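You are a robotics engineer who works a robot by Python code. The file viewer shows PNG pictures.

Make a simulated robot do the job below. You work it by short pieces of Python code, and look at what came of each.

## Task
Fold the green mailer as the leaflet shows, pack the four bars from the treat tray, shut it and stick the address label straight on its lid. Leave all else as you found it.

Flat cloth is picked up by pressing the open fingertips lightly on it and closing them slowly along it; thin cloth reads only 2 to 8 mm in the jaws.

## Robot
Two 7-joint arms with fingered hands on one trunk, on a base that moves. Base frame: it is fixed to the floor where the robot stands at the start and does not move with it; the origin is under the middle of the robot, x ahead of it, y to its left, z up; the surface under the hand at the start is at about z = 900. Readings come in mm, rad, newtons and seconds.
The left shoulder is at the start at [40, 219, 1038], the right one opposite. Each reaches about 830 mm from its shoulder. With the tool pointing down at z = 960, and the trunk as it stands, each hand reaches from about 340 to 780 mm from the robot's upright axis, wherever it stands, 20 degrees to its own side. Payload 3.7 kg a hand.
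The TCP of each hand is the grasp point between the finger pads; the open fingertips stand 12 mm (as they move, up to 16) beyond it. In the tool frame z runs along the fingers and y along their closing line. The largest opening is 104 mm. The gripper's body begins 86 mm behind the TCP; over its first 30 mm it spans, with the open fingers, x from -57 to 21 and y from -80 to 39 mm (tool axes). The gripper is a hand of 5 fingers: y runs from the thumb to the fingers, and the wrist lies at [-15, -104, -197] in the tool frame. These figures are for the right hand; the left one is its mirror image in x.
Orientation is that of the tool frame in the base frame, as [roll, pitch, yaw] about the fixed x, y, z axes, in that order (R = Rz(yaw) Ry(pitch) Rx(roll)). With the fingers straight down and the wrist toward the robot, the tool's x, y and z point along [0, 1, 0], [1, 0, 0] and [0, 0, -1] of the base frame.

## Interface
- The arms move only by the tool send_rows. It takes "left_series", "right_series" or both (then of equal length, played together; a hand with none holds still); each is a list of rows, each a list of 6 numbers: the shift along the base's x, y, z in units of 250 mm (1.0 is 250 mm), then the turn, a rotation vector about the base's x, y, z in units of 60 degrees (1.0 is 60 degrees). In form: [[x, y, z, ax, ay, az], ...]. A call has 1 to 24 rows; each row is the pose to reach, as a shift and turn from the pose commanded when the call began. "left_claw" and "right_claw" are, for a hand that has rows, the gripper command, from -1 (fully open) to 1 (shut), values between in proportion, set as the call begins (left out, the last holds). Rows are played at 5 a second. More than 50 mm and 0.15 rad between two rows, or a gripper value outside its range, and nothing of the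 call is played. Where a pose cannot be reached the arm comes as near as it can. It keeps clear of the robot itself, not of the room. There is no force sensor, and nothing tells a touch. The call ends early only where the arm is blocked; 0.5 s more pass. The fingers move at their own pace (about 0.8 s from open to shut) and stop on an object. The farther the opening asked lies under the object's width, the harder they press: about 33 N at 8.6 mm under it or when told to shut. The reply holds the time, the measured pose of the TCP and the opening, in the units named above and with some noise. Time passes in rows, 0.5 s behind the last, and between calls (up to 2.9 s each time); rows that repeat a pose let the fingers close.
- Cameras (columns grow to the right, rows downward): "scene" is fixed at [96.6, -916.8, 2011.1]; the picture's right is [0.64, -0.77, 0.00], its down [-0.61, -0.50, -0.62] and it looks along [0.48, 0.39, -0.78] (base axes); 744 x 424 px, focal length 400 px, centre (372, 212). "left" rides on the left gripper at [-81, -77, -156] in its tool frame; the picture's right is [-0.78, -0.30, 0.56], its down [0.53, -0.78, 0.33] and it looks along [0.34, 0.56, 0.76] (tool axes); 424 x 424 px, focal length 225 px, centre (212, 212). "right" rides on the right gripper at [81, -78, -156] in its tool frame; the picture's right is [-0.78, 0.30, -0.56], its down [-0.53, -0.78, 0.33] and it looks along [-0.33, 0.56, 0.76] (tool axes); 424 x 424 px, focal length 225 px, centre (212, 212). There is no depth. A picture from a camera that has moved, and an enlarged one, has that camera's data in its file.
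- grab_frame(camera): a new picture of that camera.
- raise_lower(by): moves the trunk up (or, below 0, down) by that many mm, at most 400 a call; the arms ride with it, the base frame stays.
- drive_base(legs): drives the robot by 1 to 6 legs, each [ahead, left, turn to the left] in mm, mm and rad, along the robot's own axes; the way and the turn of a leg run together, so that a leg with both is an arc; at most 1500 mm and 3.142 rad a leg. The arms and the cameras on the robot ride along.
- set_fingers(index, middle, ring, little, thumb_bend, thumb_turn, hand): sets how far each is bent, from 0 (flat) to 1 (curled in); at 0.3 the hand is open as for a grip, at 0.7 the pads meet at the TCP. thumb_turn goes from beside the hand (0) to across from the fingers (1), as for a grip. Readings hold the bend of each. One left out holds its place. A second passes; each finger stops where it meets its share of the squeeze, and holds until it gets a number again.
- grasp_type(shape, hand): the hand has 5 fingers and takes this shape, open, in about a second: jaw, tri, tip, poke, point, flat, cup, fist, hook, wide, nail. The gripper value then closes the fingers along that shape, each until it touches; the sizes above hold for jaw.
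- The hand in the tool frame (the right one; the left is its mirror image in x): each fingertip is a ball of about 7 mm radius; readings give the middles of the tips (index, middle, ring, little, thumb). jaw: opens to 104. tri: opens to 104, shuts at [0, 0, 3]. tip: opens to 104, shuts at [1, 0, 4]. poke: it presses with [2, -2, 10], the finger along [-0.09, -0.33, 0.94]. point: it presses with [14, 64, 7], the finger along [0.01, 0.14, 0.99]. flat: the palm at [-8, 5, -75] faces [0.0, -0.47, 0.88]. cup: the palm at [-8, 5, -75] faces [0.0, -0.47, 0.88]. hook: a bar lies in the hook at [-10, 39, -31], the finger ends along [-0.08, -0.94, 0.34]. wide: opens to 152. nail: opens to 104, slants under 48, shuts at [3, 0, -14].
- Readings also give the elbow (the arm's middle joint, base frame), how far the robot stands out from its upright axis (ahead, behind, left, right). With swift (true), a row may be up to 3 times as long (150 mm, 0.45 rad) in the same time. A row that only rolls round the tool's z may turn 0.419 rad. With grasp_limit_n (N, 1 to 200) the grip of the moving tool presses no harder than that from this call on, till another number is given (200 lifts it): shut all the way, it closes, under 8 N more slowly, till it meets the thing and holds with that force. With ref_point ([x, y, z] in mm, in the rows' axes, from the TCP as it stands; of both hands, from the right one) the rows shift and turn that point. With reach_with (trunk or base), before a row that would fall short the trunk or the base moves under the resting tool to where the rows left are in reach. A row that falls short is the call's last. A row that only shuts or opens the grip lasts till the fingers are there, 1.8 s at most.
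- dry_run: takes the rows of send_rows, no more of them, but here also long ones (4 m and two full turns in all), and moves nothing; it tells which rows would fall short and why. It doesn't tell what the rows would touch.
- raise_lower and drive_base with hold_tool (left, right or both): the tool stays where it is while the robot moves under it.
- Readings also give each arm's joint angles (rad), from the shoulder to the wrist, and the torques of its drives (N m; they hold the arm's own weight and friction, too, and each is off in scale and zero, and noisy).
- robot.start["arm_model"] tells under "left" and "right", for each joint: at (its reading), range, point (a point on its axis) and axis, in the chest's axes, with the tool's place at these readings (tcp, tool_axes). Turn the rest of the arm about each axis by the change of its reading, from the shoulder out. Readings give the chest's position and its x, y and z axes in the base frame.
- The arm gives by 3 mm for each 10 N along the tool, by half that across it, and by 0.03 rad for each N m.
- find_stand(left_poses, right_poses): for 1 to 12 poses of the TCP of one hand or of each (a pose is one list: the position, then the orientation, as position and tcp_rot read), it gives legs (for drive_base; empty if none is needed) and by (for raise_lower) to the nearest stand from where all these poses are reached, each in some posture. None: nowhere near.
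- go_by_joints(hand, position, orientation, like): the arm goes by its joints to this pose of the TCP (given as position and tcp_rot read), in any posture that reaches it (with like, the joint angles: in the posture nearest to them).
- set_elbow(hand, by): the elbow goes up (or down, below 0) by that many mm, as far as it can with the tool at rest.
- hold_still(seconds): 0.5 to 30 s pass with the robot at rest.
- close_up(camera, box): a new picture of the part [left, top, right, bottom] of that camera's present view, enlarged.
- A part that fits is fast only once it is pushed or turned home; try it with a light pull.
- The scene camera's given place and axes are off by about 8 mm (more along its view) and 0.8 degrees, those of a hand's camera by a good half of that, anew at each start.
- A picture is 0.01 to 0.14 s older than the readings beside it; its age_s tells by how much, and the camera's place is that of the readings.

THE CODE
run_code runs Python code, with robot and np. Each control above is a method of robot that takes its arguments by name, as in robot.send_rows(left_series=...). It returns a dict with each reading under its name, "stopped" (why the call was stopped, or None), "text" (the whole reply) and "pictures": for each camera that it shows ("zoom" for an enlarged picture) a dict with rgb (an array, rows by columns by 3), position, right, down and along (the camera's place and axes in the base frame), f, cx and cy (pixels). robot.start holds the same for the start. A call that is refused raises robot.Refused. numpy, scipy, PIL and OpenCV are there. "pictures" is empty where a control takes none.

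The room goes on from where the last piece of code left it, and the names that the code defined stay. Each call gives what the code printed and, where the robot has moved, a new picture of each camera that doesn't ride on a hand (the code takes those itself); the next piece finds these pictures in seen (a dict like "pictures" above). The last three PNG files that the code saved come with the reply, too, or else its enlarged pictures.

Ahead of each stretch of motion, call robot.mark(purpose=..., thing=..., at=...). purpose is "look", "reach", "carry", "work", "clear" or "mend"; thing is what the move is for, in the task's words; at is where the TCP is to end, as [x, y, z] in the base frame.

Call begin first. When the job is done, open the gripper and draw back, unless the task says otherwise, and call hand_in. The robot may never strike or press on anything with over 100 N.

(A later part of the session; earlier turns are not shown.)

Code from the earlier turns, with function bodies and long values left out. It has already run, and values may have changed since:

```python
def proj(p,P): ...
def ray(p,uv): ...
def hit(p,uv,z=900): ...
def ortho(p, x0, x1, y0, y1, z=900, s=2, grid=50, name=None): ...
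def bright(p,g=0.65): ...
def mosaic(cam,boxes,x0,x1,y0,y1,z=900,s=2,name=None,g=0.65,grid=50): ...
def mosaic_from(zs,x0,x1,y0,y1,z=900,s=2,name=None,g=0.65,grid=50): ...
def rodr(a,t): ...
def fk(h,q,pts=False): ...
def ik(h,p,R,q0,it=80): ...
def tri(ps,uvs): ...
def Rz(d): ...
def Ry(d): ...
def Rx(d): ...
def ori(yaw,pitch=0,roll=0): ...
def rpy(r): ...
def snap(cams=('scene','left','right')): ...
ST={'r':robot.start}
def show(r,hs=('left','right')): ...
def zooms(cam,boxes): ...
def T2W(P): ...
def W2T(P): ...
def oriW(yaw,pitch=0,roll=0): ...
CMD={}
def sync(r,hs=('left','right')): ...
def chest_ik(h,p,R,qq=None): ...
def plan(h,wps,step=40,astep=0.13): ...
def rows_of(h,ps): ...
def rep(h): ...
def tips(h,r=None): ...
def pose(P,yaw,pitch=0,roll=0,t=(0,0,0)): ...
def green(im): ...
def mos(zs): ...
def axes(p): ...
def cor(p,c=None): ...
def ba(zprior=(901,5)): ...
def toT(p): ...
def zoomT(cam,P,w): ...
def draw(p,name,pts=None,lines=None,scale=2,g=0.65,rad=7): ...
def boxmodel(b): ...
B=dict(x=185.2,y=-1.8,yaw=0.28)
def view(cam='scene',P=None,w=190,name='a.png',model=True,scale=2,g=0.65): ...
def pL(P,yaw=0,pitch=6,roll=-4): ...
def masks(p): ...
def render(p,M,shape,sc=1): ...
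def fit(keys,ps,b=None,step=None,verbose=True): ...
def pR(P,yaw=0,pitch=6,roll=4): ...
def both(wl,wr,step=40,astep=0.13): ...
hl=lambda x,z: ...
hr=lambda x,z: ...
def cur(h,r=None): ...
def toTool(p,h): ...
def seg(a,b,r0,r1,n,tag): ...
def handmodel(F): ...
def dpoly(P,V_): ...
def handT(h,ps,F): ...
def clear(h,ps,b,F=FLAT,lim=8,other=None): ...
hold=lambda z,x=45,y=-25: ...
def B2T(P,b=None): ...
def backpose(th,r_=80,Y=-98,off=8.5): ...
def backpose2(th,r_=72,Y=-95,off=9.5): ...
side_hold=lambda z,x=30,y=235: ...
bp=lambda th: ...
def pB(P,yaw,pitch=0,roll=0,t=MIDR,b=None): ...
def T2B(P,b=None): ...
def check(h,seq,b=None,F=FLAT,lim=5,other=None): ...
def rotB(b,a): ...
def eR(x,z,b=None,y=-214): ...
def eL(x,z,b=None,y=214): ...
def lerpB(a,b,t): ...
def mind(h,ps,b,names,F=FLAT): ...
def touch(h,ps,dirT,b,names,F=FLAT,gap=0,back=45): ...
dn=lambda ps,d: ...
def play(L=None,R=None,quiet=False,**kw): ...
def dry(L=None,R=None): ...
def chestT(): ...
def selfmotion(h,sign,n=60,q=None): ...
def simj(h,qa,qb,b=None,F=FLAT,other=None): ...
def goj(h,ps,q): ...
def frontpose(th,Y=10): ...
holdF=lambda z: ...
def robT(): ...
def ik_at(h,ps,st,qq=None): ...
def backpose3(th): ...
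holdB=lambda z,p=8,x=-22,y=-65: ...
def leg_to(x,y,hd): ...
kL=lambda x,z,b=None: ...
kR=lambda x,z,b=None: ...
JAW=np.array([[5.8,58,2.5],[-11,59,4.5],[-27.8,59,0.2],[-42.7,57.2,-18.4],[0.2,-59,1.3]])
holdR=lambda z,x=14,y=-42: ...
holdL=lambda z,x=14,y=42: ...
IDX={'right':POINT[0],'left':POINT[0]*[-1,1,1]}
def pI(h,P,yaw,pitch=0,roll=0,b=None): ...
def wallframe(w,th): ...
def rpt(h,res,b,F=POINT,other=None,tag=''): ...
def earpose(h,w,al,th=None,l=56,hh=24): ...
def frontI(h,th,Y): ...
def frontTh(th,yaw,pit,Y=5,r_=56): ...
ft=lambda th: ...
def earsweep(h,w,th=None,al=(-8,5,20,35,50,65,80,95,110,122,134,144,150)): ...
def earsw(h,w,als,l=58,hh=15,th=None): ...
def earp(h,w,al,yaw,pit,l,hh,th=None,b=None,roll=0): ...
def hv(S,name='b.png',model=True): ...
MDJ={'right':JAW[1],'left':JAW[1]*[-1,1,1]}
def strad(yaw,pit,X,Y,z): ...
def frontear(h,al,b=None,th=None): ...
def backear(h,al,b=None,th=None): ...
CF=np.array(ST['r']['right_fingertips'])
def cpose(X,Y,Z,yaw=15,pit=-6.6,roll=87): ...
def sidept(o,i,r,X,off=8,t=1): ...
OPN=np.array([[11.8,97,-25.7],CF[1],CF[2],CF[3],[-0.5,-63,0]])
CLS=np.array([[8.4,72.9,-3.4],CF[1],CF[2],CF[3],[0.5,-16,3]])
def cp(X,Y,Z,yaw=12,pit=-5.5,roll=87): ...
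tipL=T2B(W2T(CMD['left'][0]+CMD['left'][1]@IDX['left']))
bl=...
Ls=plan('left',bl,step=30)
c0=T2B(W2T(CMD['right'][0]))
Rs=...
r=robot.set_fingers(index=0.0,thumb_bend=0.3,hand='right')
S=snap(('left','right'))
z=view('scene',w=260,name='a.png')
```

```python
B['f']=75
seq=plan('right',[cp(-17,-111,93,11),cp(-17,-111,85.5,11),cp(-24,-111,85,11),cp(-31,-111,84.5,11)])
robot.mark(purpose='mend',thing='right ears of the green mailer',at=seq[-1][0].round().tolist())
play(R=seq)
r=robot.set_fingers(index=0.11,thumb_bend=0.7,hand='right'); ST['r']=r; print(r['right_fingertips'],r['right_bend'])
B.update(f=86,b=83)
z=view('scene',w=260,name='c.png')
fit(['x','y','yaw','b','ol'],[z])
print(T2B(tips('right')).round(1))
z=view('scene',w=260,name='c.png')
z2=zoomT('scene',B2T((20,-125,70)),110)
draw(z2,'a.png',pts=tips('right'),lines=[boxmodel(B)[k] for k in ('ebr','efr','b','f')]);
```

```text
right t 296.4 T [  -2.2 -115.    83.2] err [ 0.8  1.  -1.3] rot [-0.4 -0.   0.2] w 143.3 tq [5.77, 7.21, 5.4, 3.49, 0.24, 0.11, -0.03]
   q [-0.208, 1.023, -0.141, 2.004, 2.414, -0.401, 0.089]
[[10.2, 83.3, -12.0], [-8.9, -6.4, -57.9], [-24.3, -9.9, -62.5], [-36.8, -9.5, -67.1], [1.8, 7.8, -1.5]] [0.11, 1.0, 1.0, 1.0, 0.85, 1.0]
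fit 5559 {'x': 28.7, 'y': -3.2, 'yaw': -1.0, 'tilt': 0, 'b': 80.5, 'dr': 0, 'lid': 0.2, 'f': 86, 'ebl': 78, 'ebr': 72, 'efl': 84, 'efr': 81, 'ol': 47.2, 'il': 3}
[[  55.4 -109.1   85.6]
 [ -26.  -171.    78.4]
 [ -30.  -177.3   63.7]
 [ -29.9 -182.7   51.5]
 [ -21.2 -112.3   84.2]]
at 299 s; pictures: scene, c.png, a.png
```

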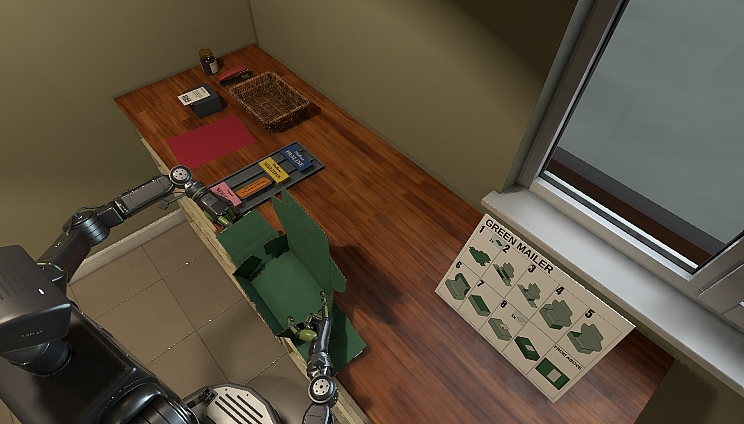

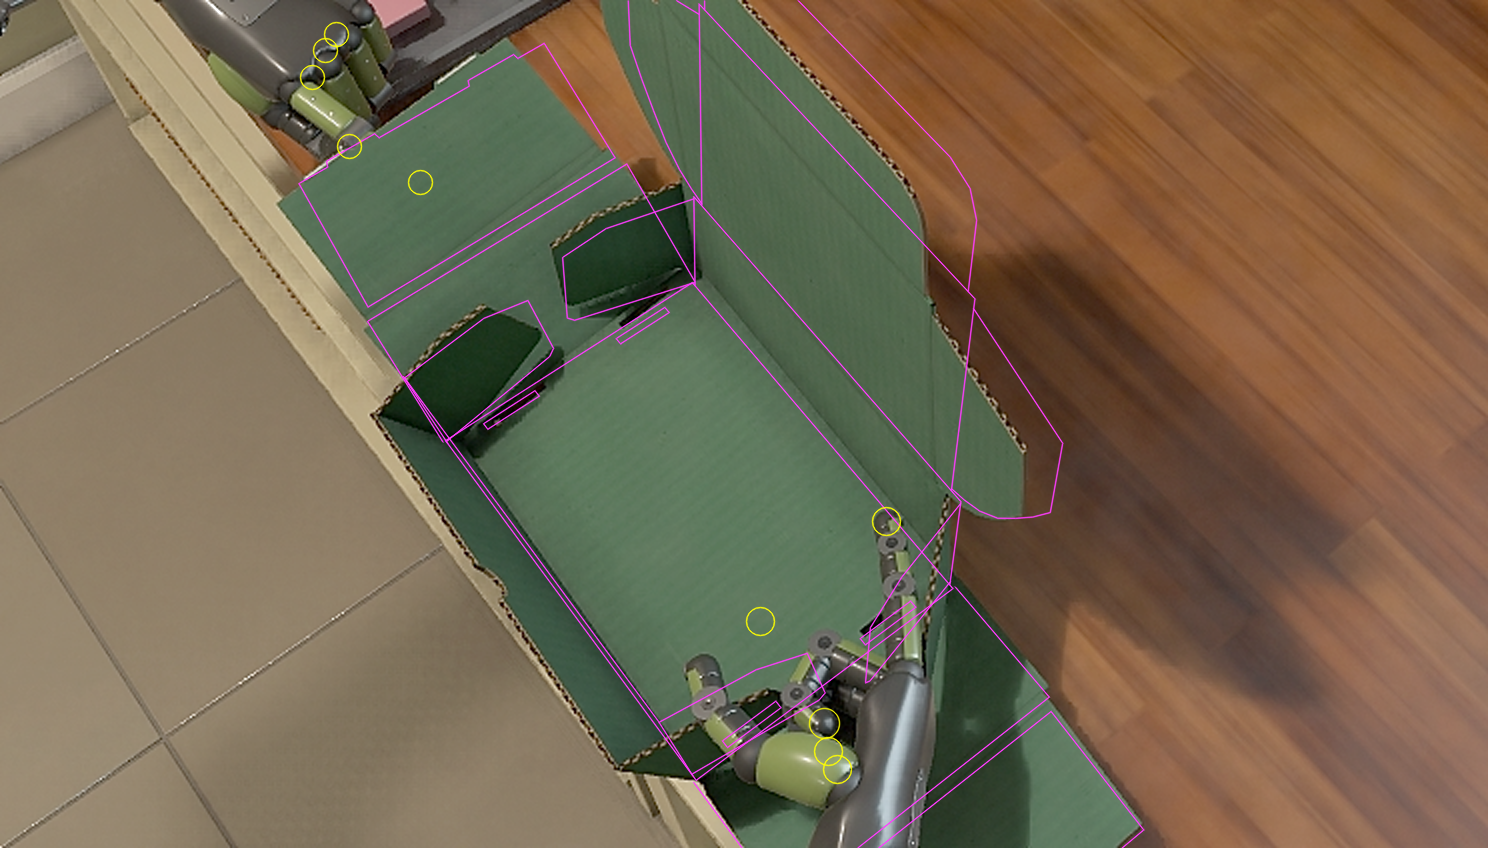

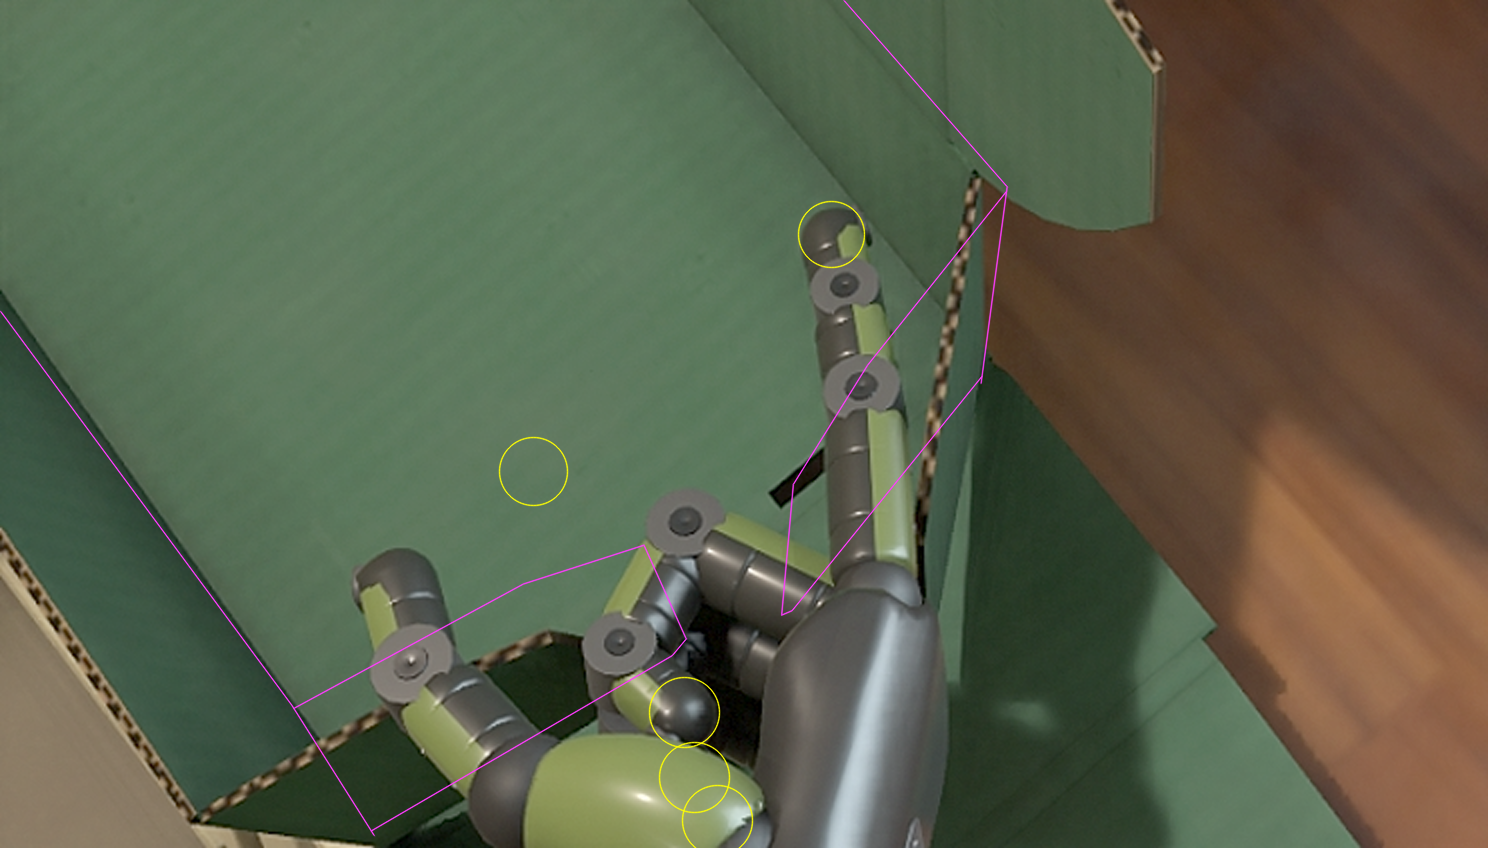

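```python
r=robot.hold_still(seconds=0.5); ST['r']=r; print(r['right_fingertips'],r['right_bend'],r['right_joint torques'])
S=snap(('left','right'))
B.update(x=30,y=-4,yaw=-1.5,tilt=12,b=75,f=75,ebr=45,efr=75,ol=45)
z=view('scene',w=300,name='a.png')
fit(['x','y','yaw','tilt','b','ol','f'],[z])
z=view('scene',w=300,name='a.png')
hv(S); print(tips('right').round(1))
```

```text
[[9.3, 84.4, -12.3], [-8.8, -6.8, -57.6], [-24.3, -9.9, -62.5], [-35.9, -8.8, -66.5], [-2.6, -26.5, -1.8]] [0.11, 1.0, 1.0, 1.0, 0.5, 1.0] [4.62, 7.48, 5.03, 2.37, -0.09, 0.08, -0.18]
fit 1170 {'x': 30.8, 'y': -5.0, 'yaw': -1.9, 'tilt': 12.7, 'b': 76.6, 'dr': 0, 'lid': 0.2, 'f': 80.6, 'ebl': 78, 'ebr': 45, 'efl': 84, 'efr': 75, 'ol': 45.7, 'il': 3}
[[  82.7 -112.7   85.6]
 [  -1.3 -172.7   79.6]
 [  -4.9 -179.2   64.8]
 [  -4.3 -183.8   53.4]
 [ -29.  -120.3   84.4]]
at 300 s; pictures: scene, a.png, b.png
```

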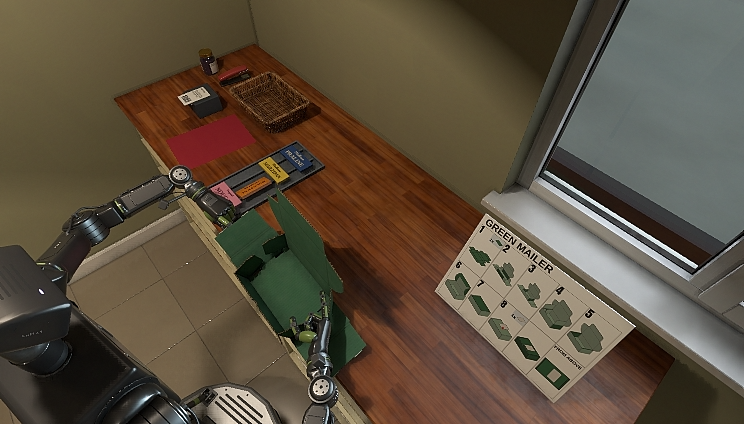

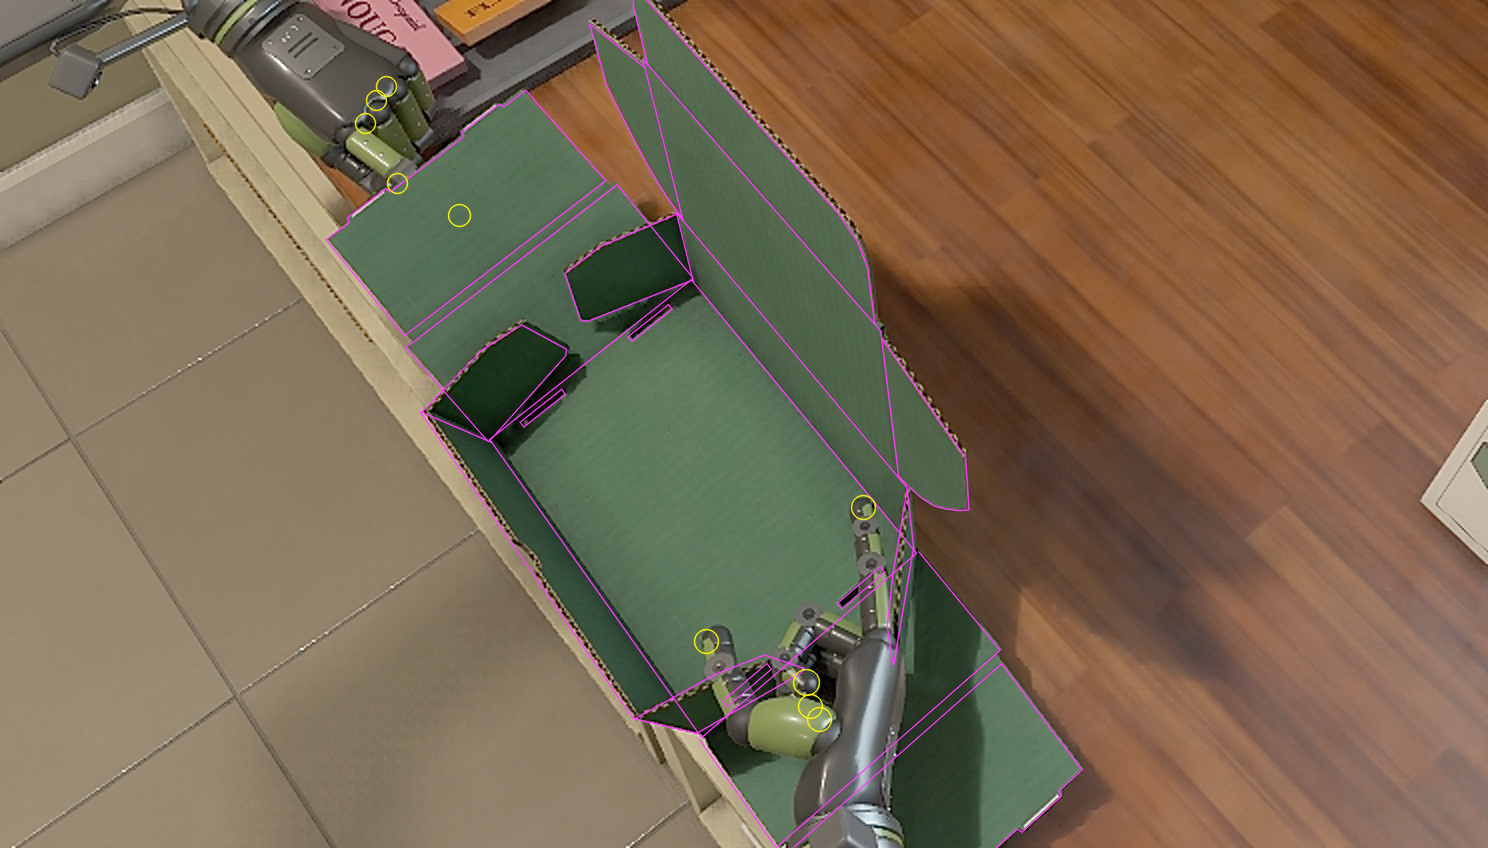

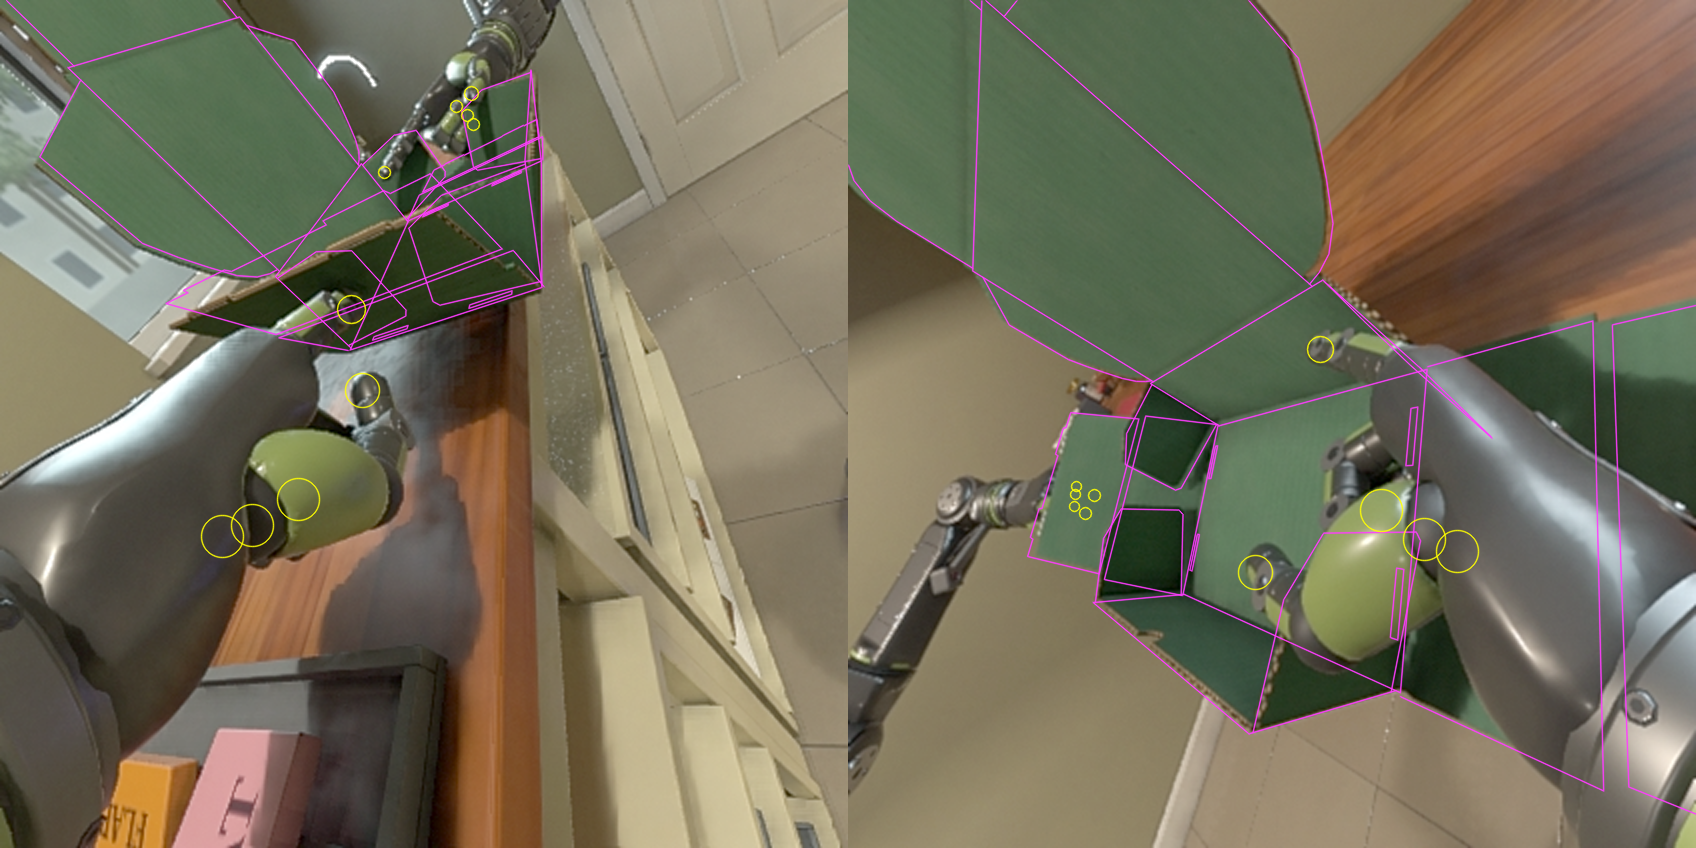

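```python
p0=CMD['right']
seq=plan('right',[dn(p0,(6,0,0)),dn(p0,(12,0,0.5)),dn(p0,(17,-1,2)),dn(p0,(21,-6,10)),dn(p0,(22,-14,20)),dn(p0,(20,-25,34))])
robot.mark(purpose='mend',thing='green mailer',at=seq[-1][0].round().tolist())
play(R=seq)
S=snap(('left','right'))
B.update(tilt=0,f=70,b=72,ebr=62,efr=78)
z=view('scene',w=280,name='a.png')
fit(['x','y','yaw','b','ol','f'],[z])
z=view('scene',w=280,name='a.png')
hv(S); print(T2B(tips('right')).round(1),T2B(tips('left')).round(1))
```

```text
right t 301.9 T [  16.3 -140.   117.7] err [-0.7  1.  -0.8] rot [-0.5  0.2  0.1] w 80.2 tq [6.18, 8.77, 5.99, 3.39, 0.28, 0.08, -0.04]
   q [-0.208, 1.08, -0.026, 1.981, 2.419, -0.478, 0.194]
fit 1463 {'x': 25.1, 'y': -3.3, 'yaw': 0.7, 'tilt': 0, 'b': 74.9, 'dr': 0, 'lid': 0.2, 'f': 68.4, 'ebl': 78, 'ebr': 62, 'efl': 84, 'efr': 78, 'ol': 45.8, 'il': 3}
[[  75.3 -136.   119.2]
 [  -9.4 -195.   113.1]
 [ -13.2 -201.4   98.3]
 [ -12.5 -206.1   86.9]
 [ -19.2 -147.9  128.9]] [[ -8.9 218.   87.2]
 [-15.2 328.3  80.1]
 [ -1.  336.5  84.6]
 [  9.  339.7  88. ]
 [-23.1 275.2  75. ]]
at 302 s; pictures: scene, a.png, b.png
```

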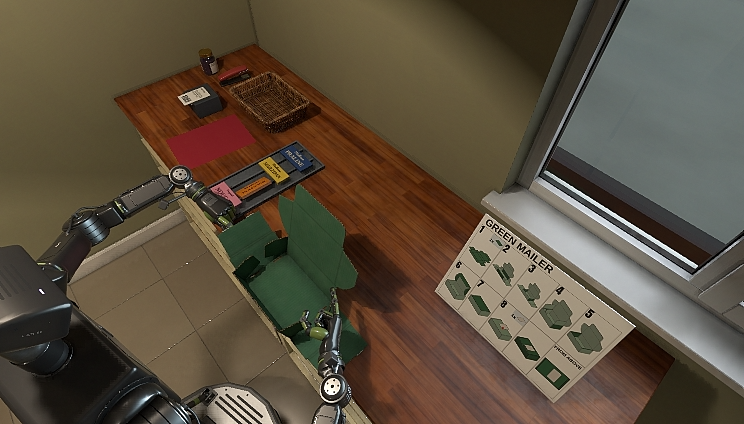

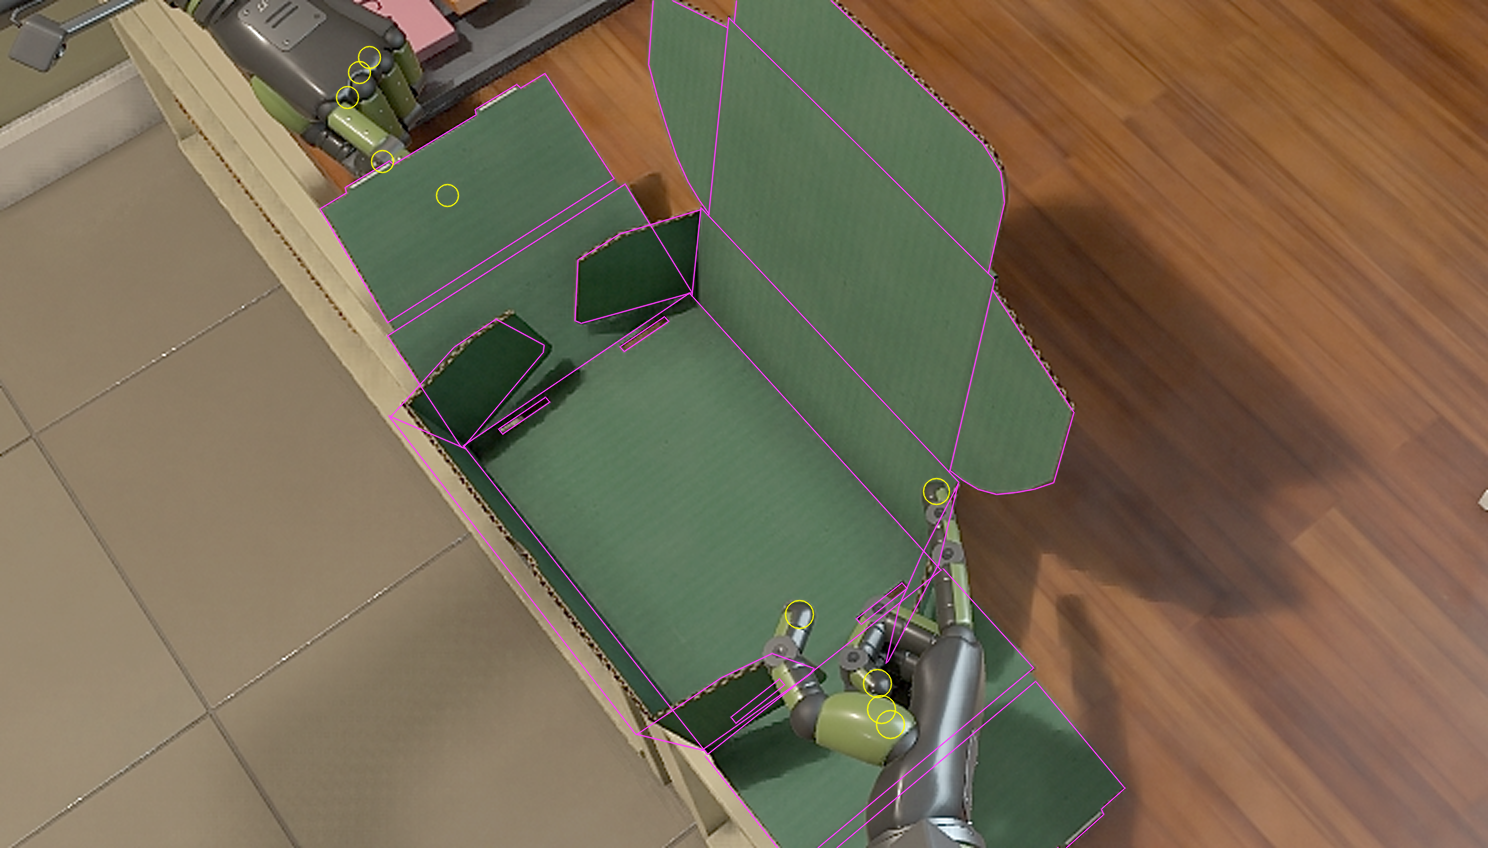

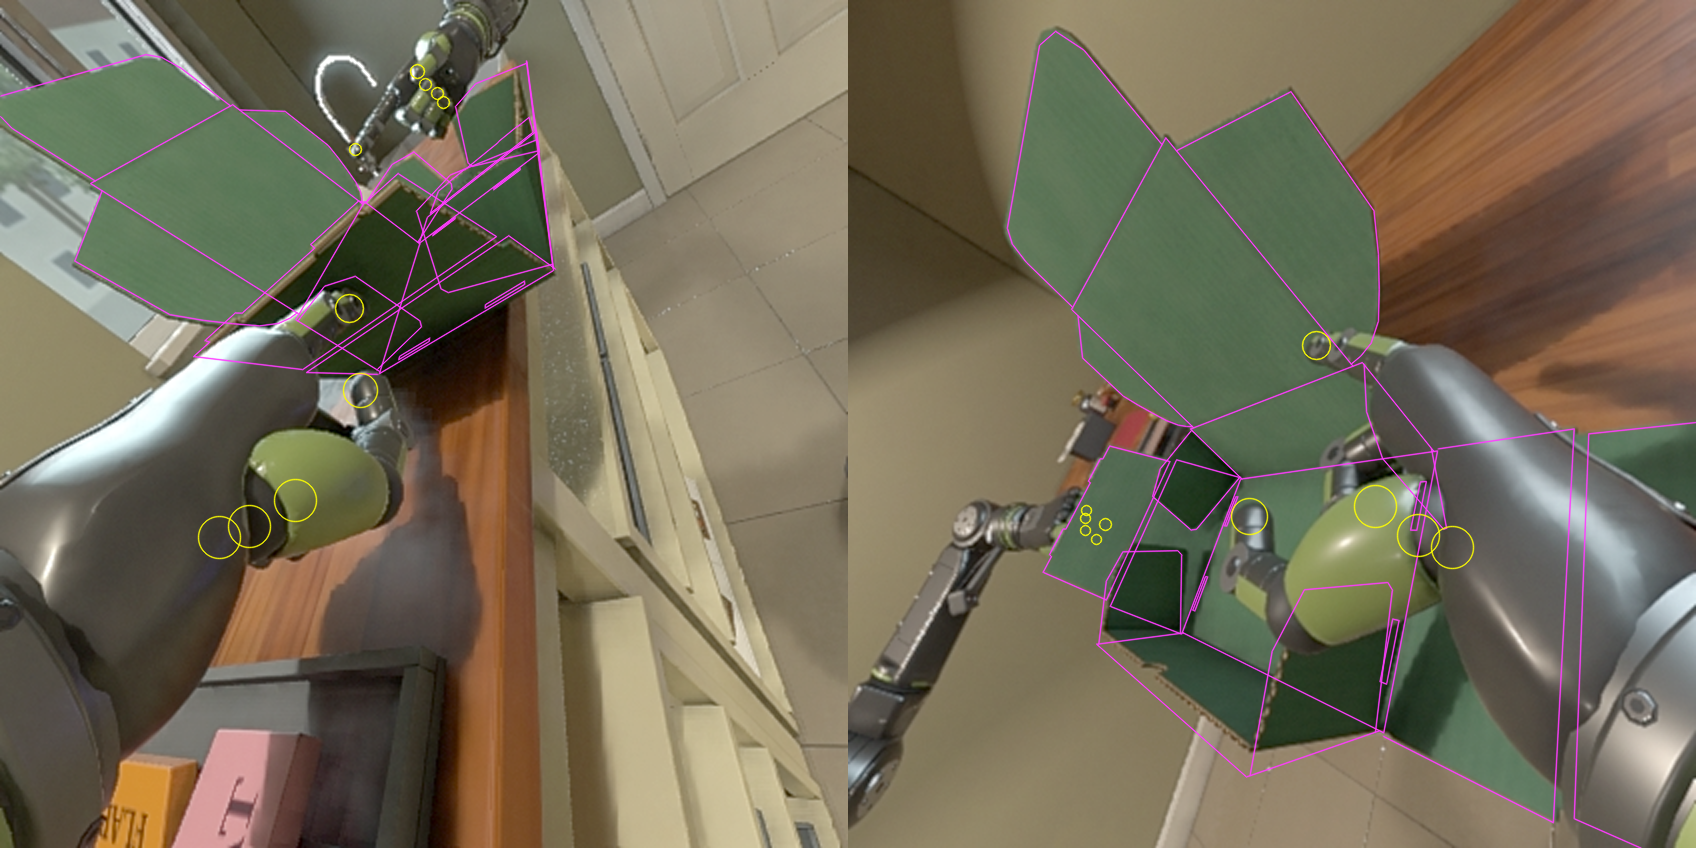

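```python
B['f']=77
def stradR(X,Y,z,yaw=28,pit=-15): return pB((X,Y,z),yaw,pit,0,MDJ['right'])
s1=plan('right',[pB((-15,-135,158),14,-6,70,(0,0,0))],step=45)
old=CMD['right']; CMD['right']=s1[-1]
s2=plan('right',[pB((-45,-100,140),24,-12,18,(0,0,0)),stradR(-22,-55,92),stradR(-20,-55,50),stradR(-14,-55,20),stradR(-8,-55,9),stradR(-8,-55,3)],step=40); CMD['right']=old
q=ST['r']['right_joint angles']
for ps in s1+s2: q,e,er=chest_ik('right',*ps,qq=q); print(np.round(q,2),round(e),clear('right',ps,B,F=JAW,lim=10))
dry(R=s1+s2)
```

```text
[-0.15  1.2  -0.06  2.    2.4  -0.47  0.25] 0 {'ebr': ('little', -0.8)}
[-0.07  1.32 -0.12  2.02  2.37 -0.48  0.32] 0 {}
[ 0.09  1.4  -0.22  2.04  2.29 -0.52  0.43] 0 {}
[ 0.27  1.41 -0.35  2.06  2.11 -0.59  0.57] 0 {}
[ 0.41  1.38 -0.43  2.08  1.92 -0.7   0.7 ] 0 {}
[ 0.54  1.33 -0.47  2.1   1.77 -0.84  0.8 ] 0 {}
[ 0.65  1.27 -0.51  2.11  1.66 -0.99  0.86] 0 {}
[ 0.75  1.2  -0.56  2.13  1.56 -1.14  0.9 ] 0 {}
[ 0.85  1.14 -0.61  2.14  1.49 -1.28  0.92] 0 {}
[ 0.94  1.07 -0.67  2.16  1.42 -1.41  0.94] 0 {}
[ 1.02  0.99 -0.73  2.16  1.36 -1.54  0.95] 0 {}
[ 1.07  0.92 -0.8   2.2   1.29 -1.63  0.97] 0 {}
[ 1.12  0.84 -0.88  2.22  1.23 -1.72  0.98] 0 {}
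[ 1.16  0.76 -0.96  2.24  1.17 -1.81  1.  ] 0 {}
[ 1.11  0.77 -0.99  2.24  1.11 -1.77  0.99] 0 {}
[ 1.07  0.79 -1.02  2.24  1.06 -1.72  0.98] 0 {}
[ 1.    0.8  -1.05  2.21  0.98 -1.65  0.95] 0 {}
[ 0.99  0.8  -1.07  2.18  0.96 -1.62  0.93] 0 {'base': ('middle', -0.6), 'f': ('thumb', 4.0), 'table': ('middle', 2.0)}
[ 0.97  0.8  -1.07  2.18  0.94 -1.61  0.93] 0 {'base': ('middle', -6.6), 'f': ('thumb', 3.4), 'table': ('middle', -4.0)}
every row is in reach
at 302 s; pictures: scene
```

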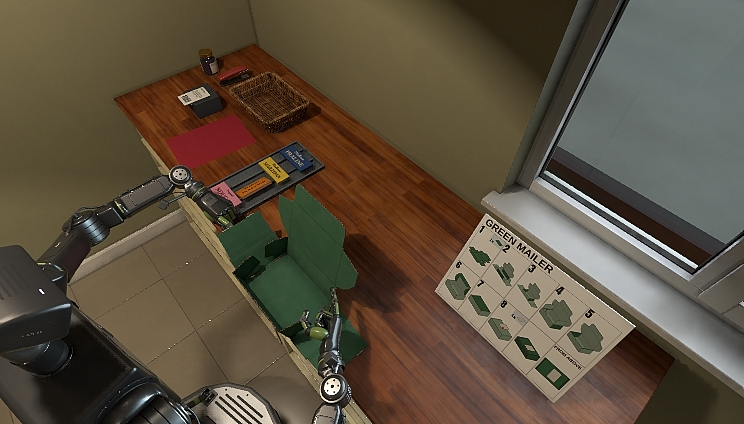

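```python
robot.mark(purpose='work',thing='base of the green mailer',at=s2[-1][0].round().tolist())
play(R=s1,quiet=True)
if ST['ok']: play(R=s2,right_claw=-1)
S=snap(('left','right'))
B.update(f=86)
z=view('scene',w=280,name='a.png')
fit(['x','y','yaw','b','ol'],[z])
z=view('scene',w=280,name='a.png')
hv(S); print(T2B(tips('right')).round(1),ST['r']['right_shape'])
```

```text
right t 307.4 T [-37.6 -72.1  27. ] err [-1.1  3.4  4.4] rot [ 0.4 -1.4 -0.2] w 93.6 tq [6.61, 3.15, 0.77, -0.1, 0.07, -0.09, 0.05]
   q [1.012, 0.813, -1.121, 2.201, 0.932, -1.585, 0.967]
fit 1707 {'x': 26.5, 'y': -4.7, 'yaw': 1.9, 'tilt': 0, 'b': 74.5, 'dr': 0, 'lid': 0.2, 'f': 86, 'ebl': 78, 'ebr': 62, 'efl': 84, 'efr': 78, 'ol': 46.3, 'il': 3}
[[ -18.9  -35.5   10.6]
 [ -14.6  -52.2   10.1]
 [  -2.1  -64.6   13.2]
 [   6.5  -75.8   32.5]
 [-119.7  -91.7   40.7]] jaw
at 310 s; pictures: scene, a.png, b.png
```

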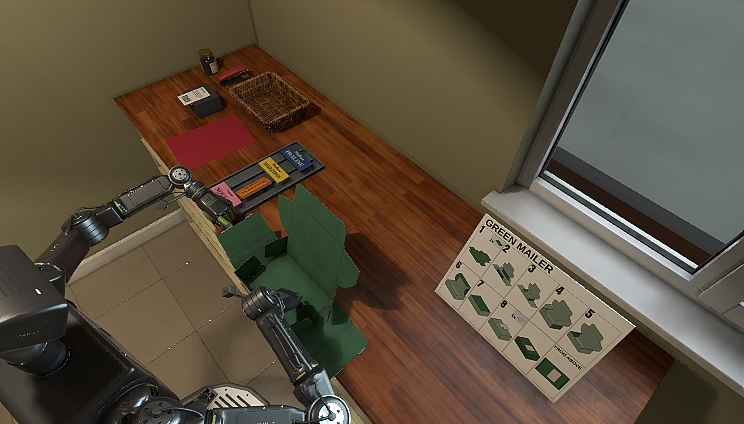

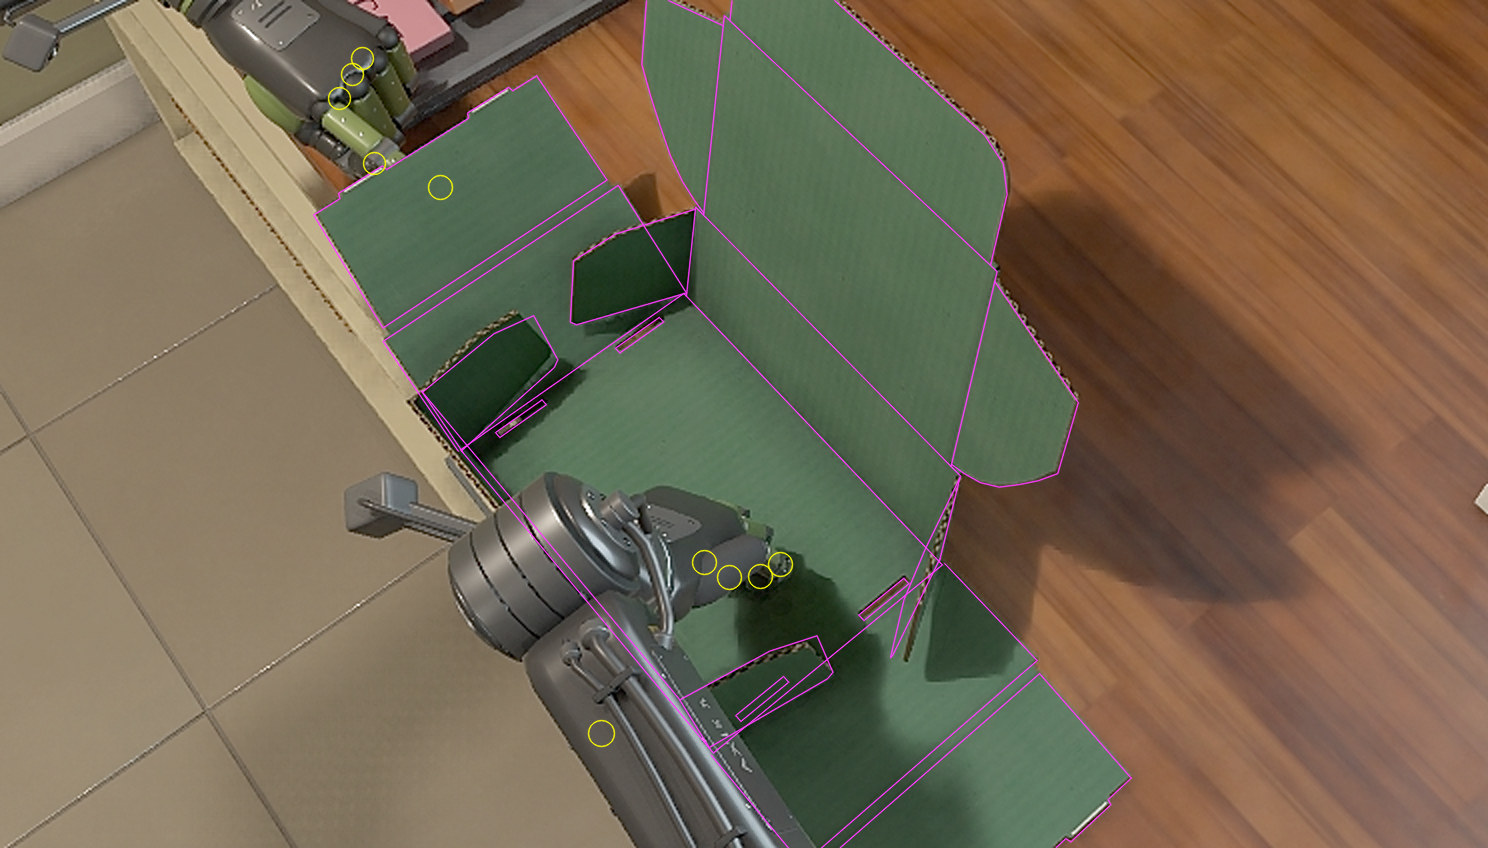

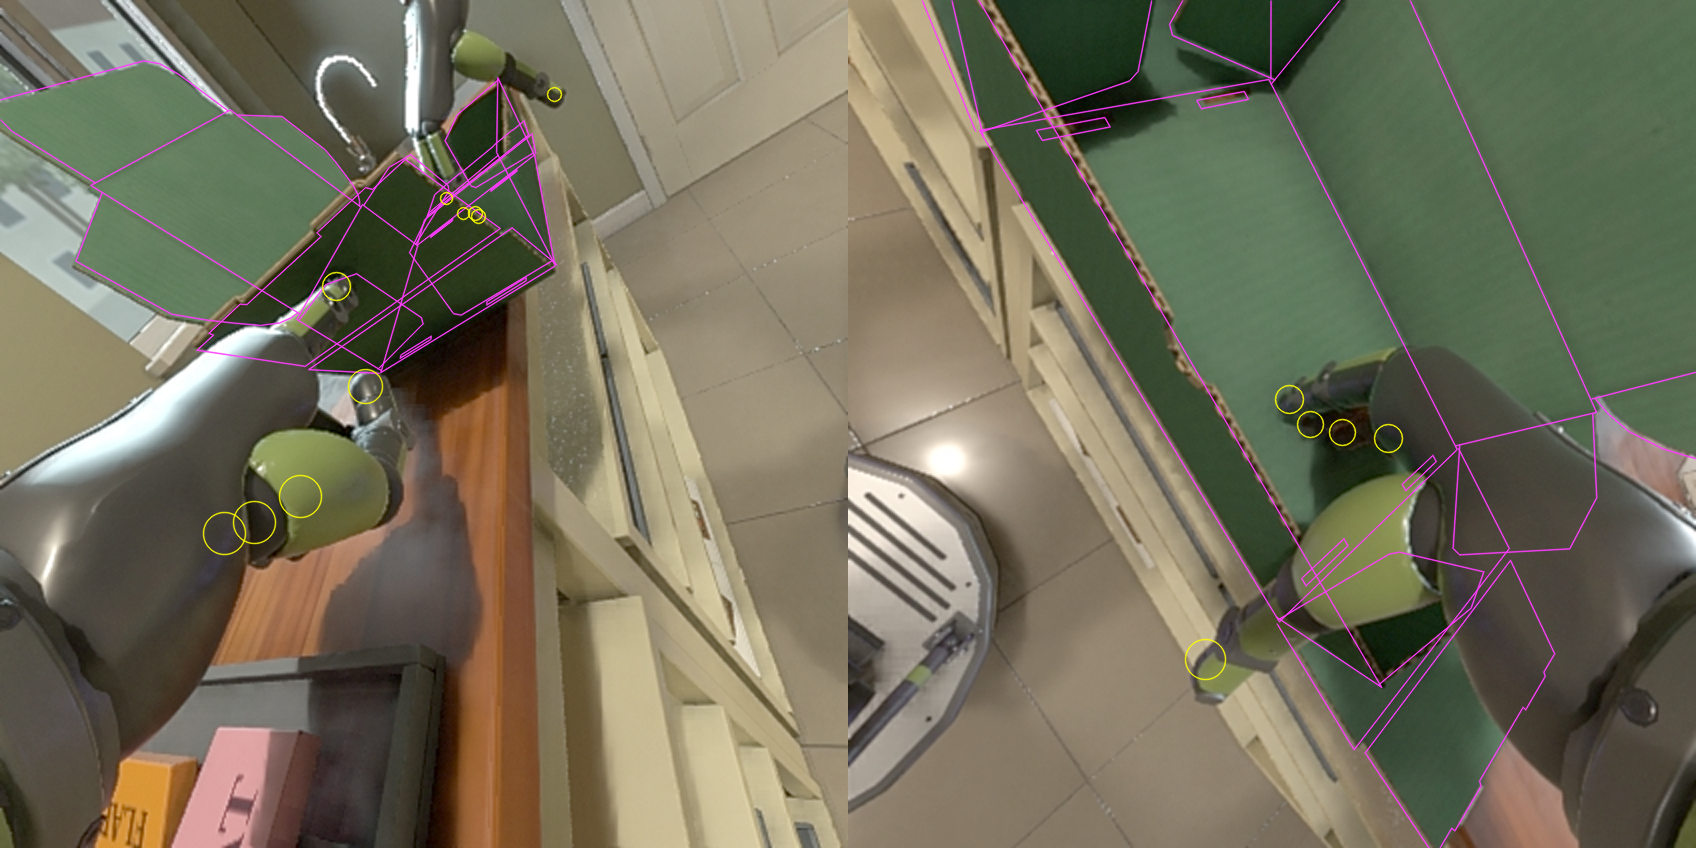

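```python
robot.mark(purpose='work',thing='front wall of the green mailer',at=CMD['right'][0].round().tolist())
r=robot.set_fingers(thumb_bend=0.52,hand='right'); ST['r']=r
tipL=T2B(W2T(CMD['left'][0]+CMD['left'][1]@IDX['left'])); print(tipL)
X=tipL[0]
LW=[(55,10,42,X,76,22),(66,17,45,X-3,80,23),(77,23,48,X-6,84,24),(86,28,52,X-9,86,25)]
lf=[pI('left',sidept(o,i,r_,X_),yw,p) for o,i,r_,X_,yw,p in LW]
seq3=plan('left',lf,step=28)
q=ST['r']['left_joint angles']
for ps in seq3: q,e,er=chest_ik('left',*ps,qq=q); print(np.round(q,2),round(e))
robot.mark(purpose='work',thing='left side wall of the green mailer',at=seq3[-1][0].round().tolist())
if dry(L=seq3): play(L=seq3)
B.update(ol=86,il=28,ebl=89,efl=89,f=88,ebr=56)
S=snap(('left','right'))
z=view('scene',w=260,name='a.png')
fit(['x','y','yaw','b','ol','il'],[z])
z=view('scene',w=260,name='a.png')
hv(S); print(T2B(tips('left')).round(1))
```

```text
[ -4.04 221.25  84.11]
[ 1.    0.77 -0.93  1.2   2.12 -1.33 -1.36] 0
[ 1.01  0.78 -0.93  1.25  2.11 -1.3  -1.31] 0
[ 1.02  0.75 -0.93  1.25  2.11 -1.32 -1.3 ] 0
[ 1.04  0.72 -0.94  1.25  2.11 -1.34 -1.3 ] 0
[ 1.06  0.69 -0.94  1.25  2.12 -1.35 -1.29] 0
[ 1.07  0.66 -0.95  1.24  2.12 -1.36 -1.29] 0
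[ 1.07  0.64 -0.96  1.25  2.12 -1.35 -1.28] 0
[ 1.07  0.62 -0.96  1.26  2.12 -1.34 -1.28] 0
every row is in reach
left t 313.4 T [ 11.8 185.9  79.4] err [-1.3  0.9  2.4] rot [-0.2  0.  -0.2] w 46.9 tq [14.42, 1.86, 5.2, 2.82, 0.91, 0.23, 0.1]
   q [1.07, 0.63, -0.958, 1.285, 2.124, -1.34, -1.265]
fit 2285 {'x': 37.9, 'y': 2.1, 'yaw': 2.0, 'tilt': 0, 'b': 71.8, 'dr': 0, 'lid': 0.2, 'f': 88, 'ebl': 89, 'ebr': 56, 'efl': 89, 'efr': 78, 'ol': 91.9, 'il': 22.2}
[[-20.8 107.4 144.2]
 [-12.1 215.9 128.4]
 [  3.4 221.4 132.6]
 [ 13.8 222.9 136. ]
 [-30.  165.1 126.2]]
at 314 s; pictures: scene, a.png, b.png
```

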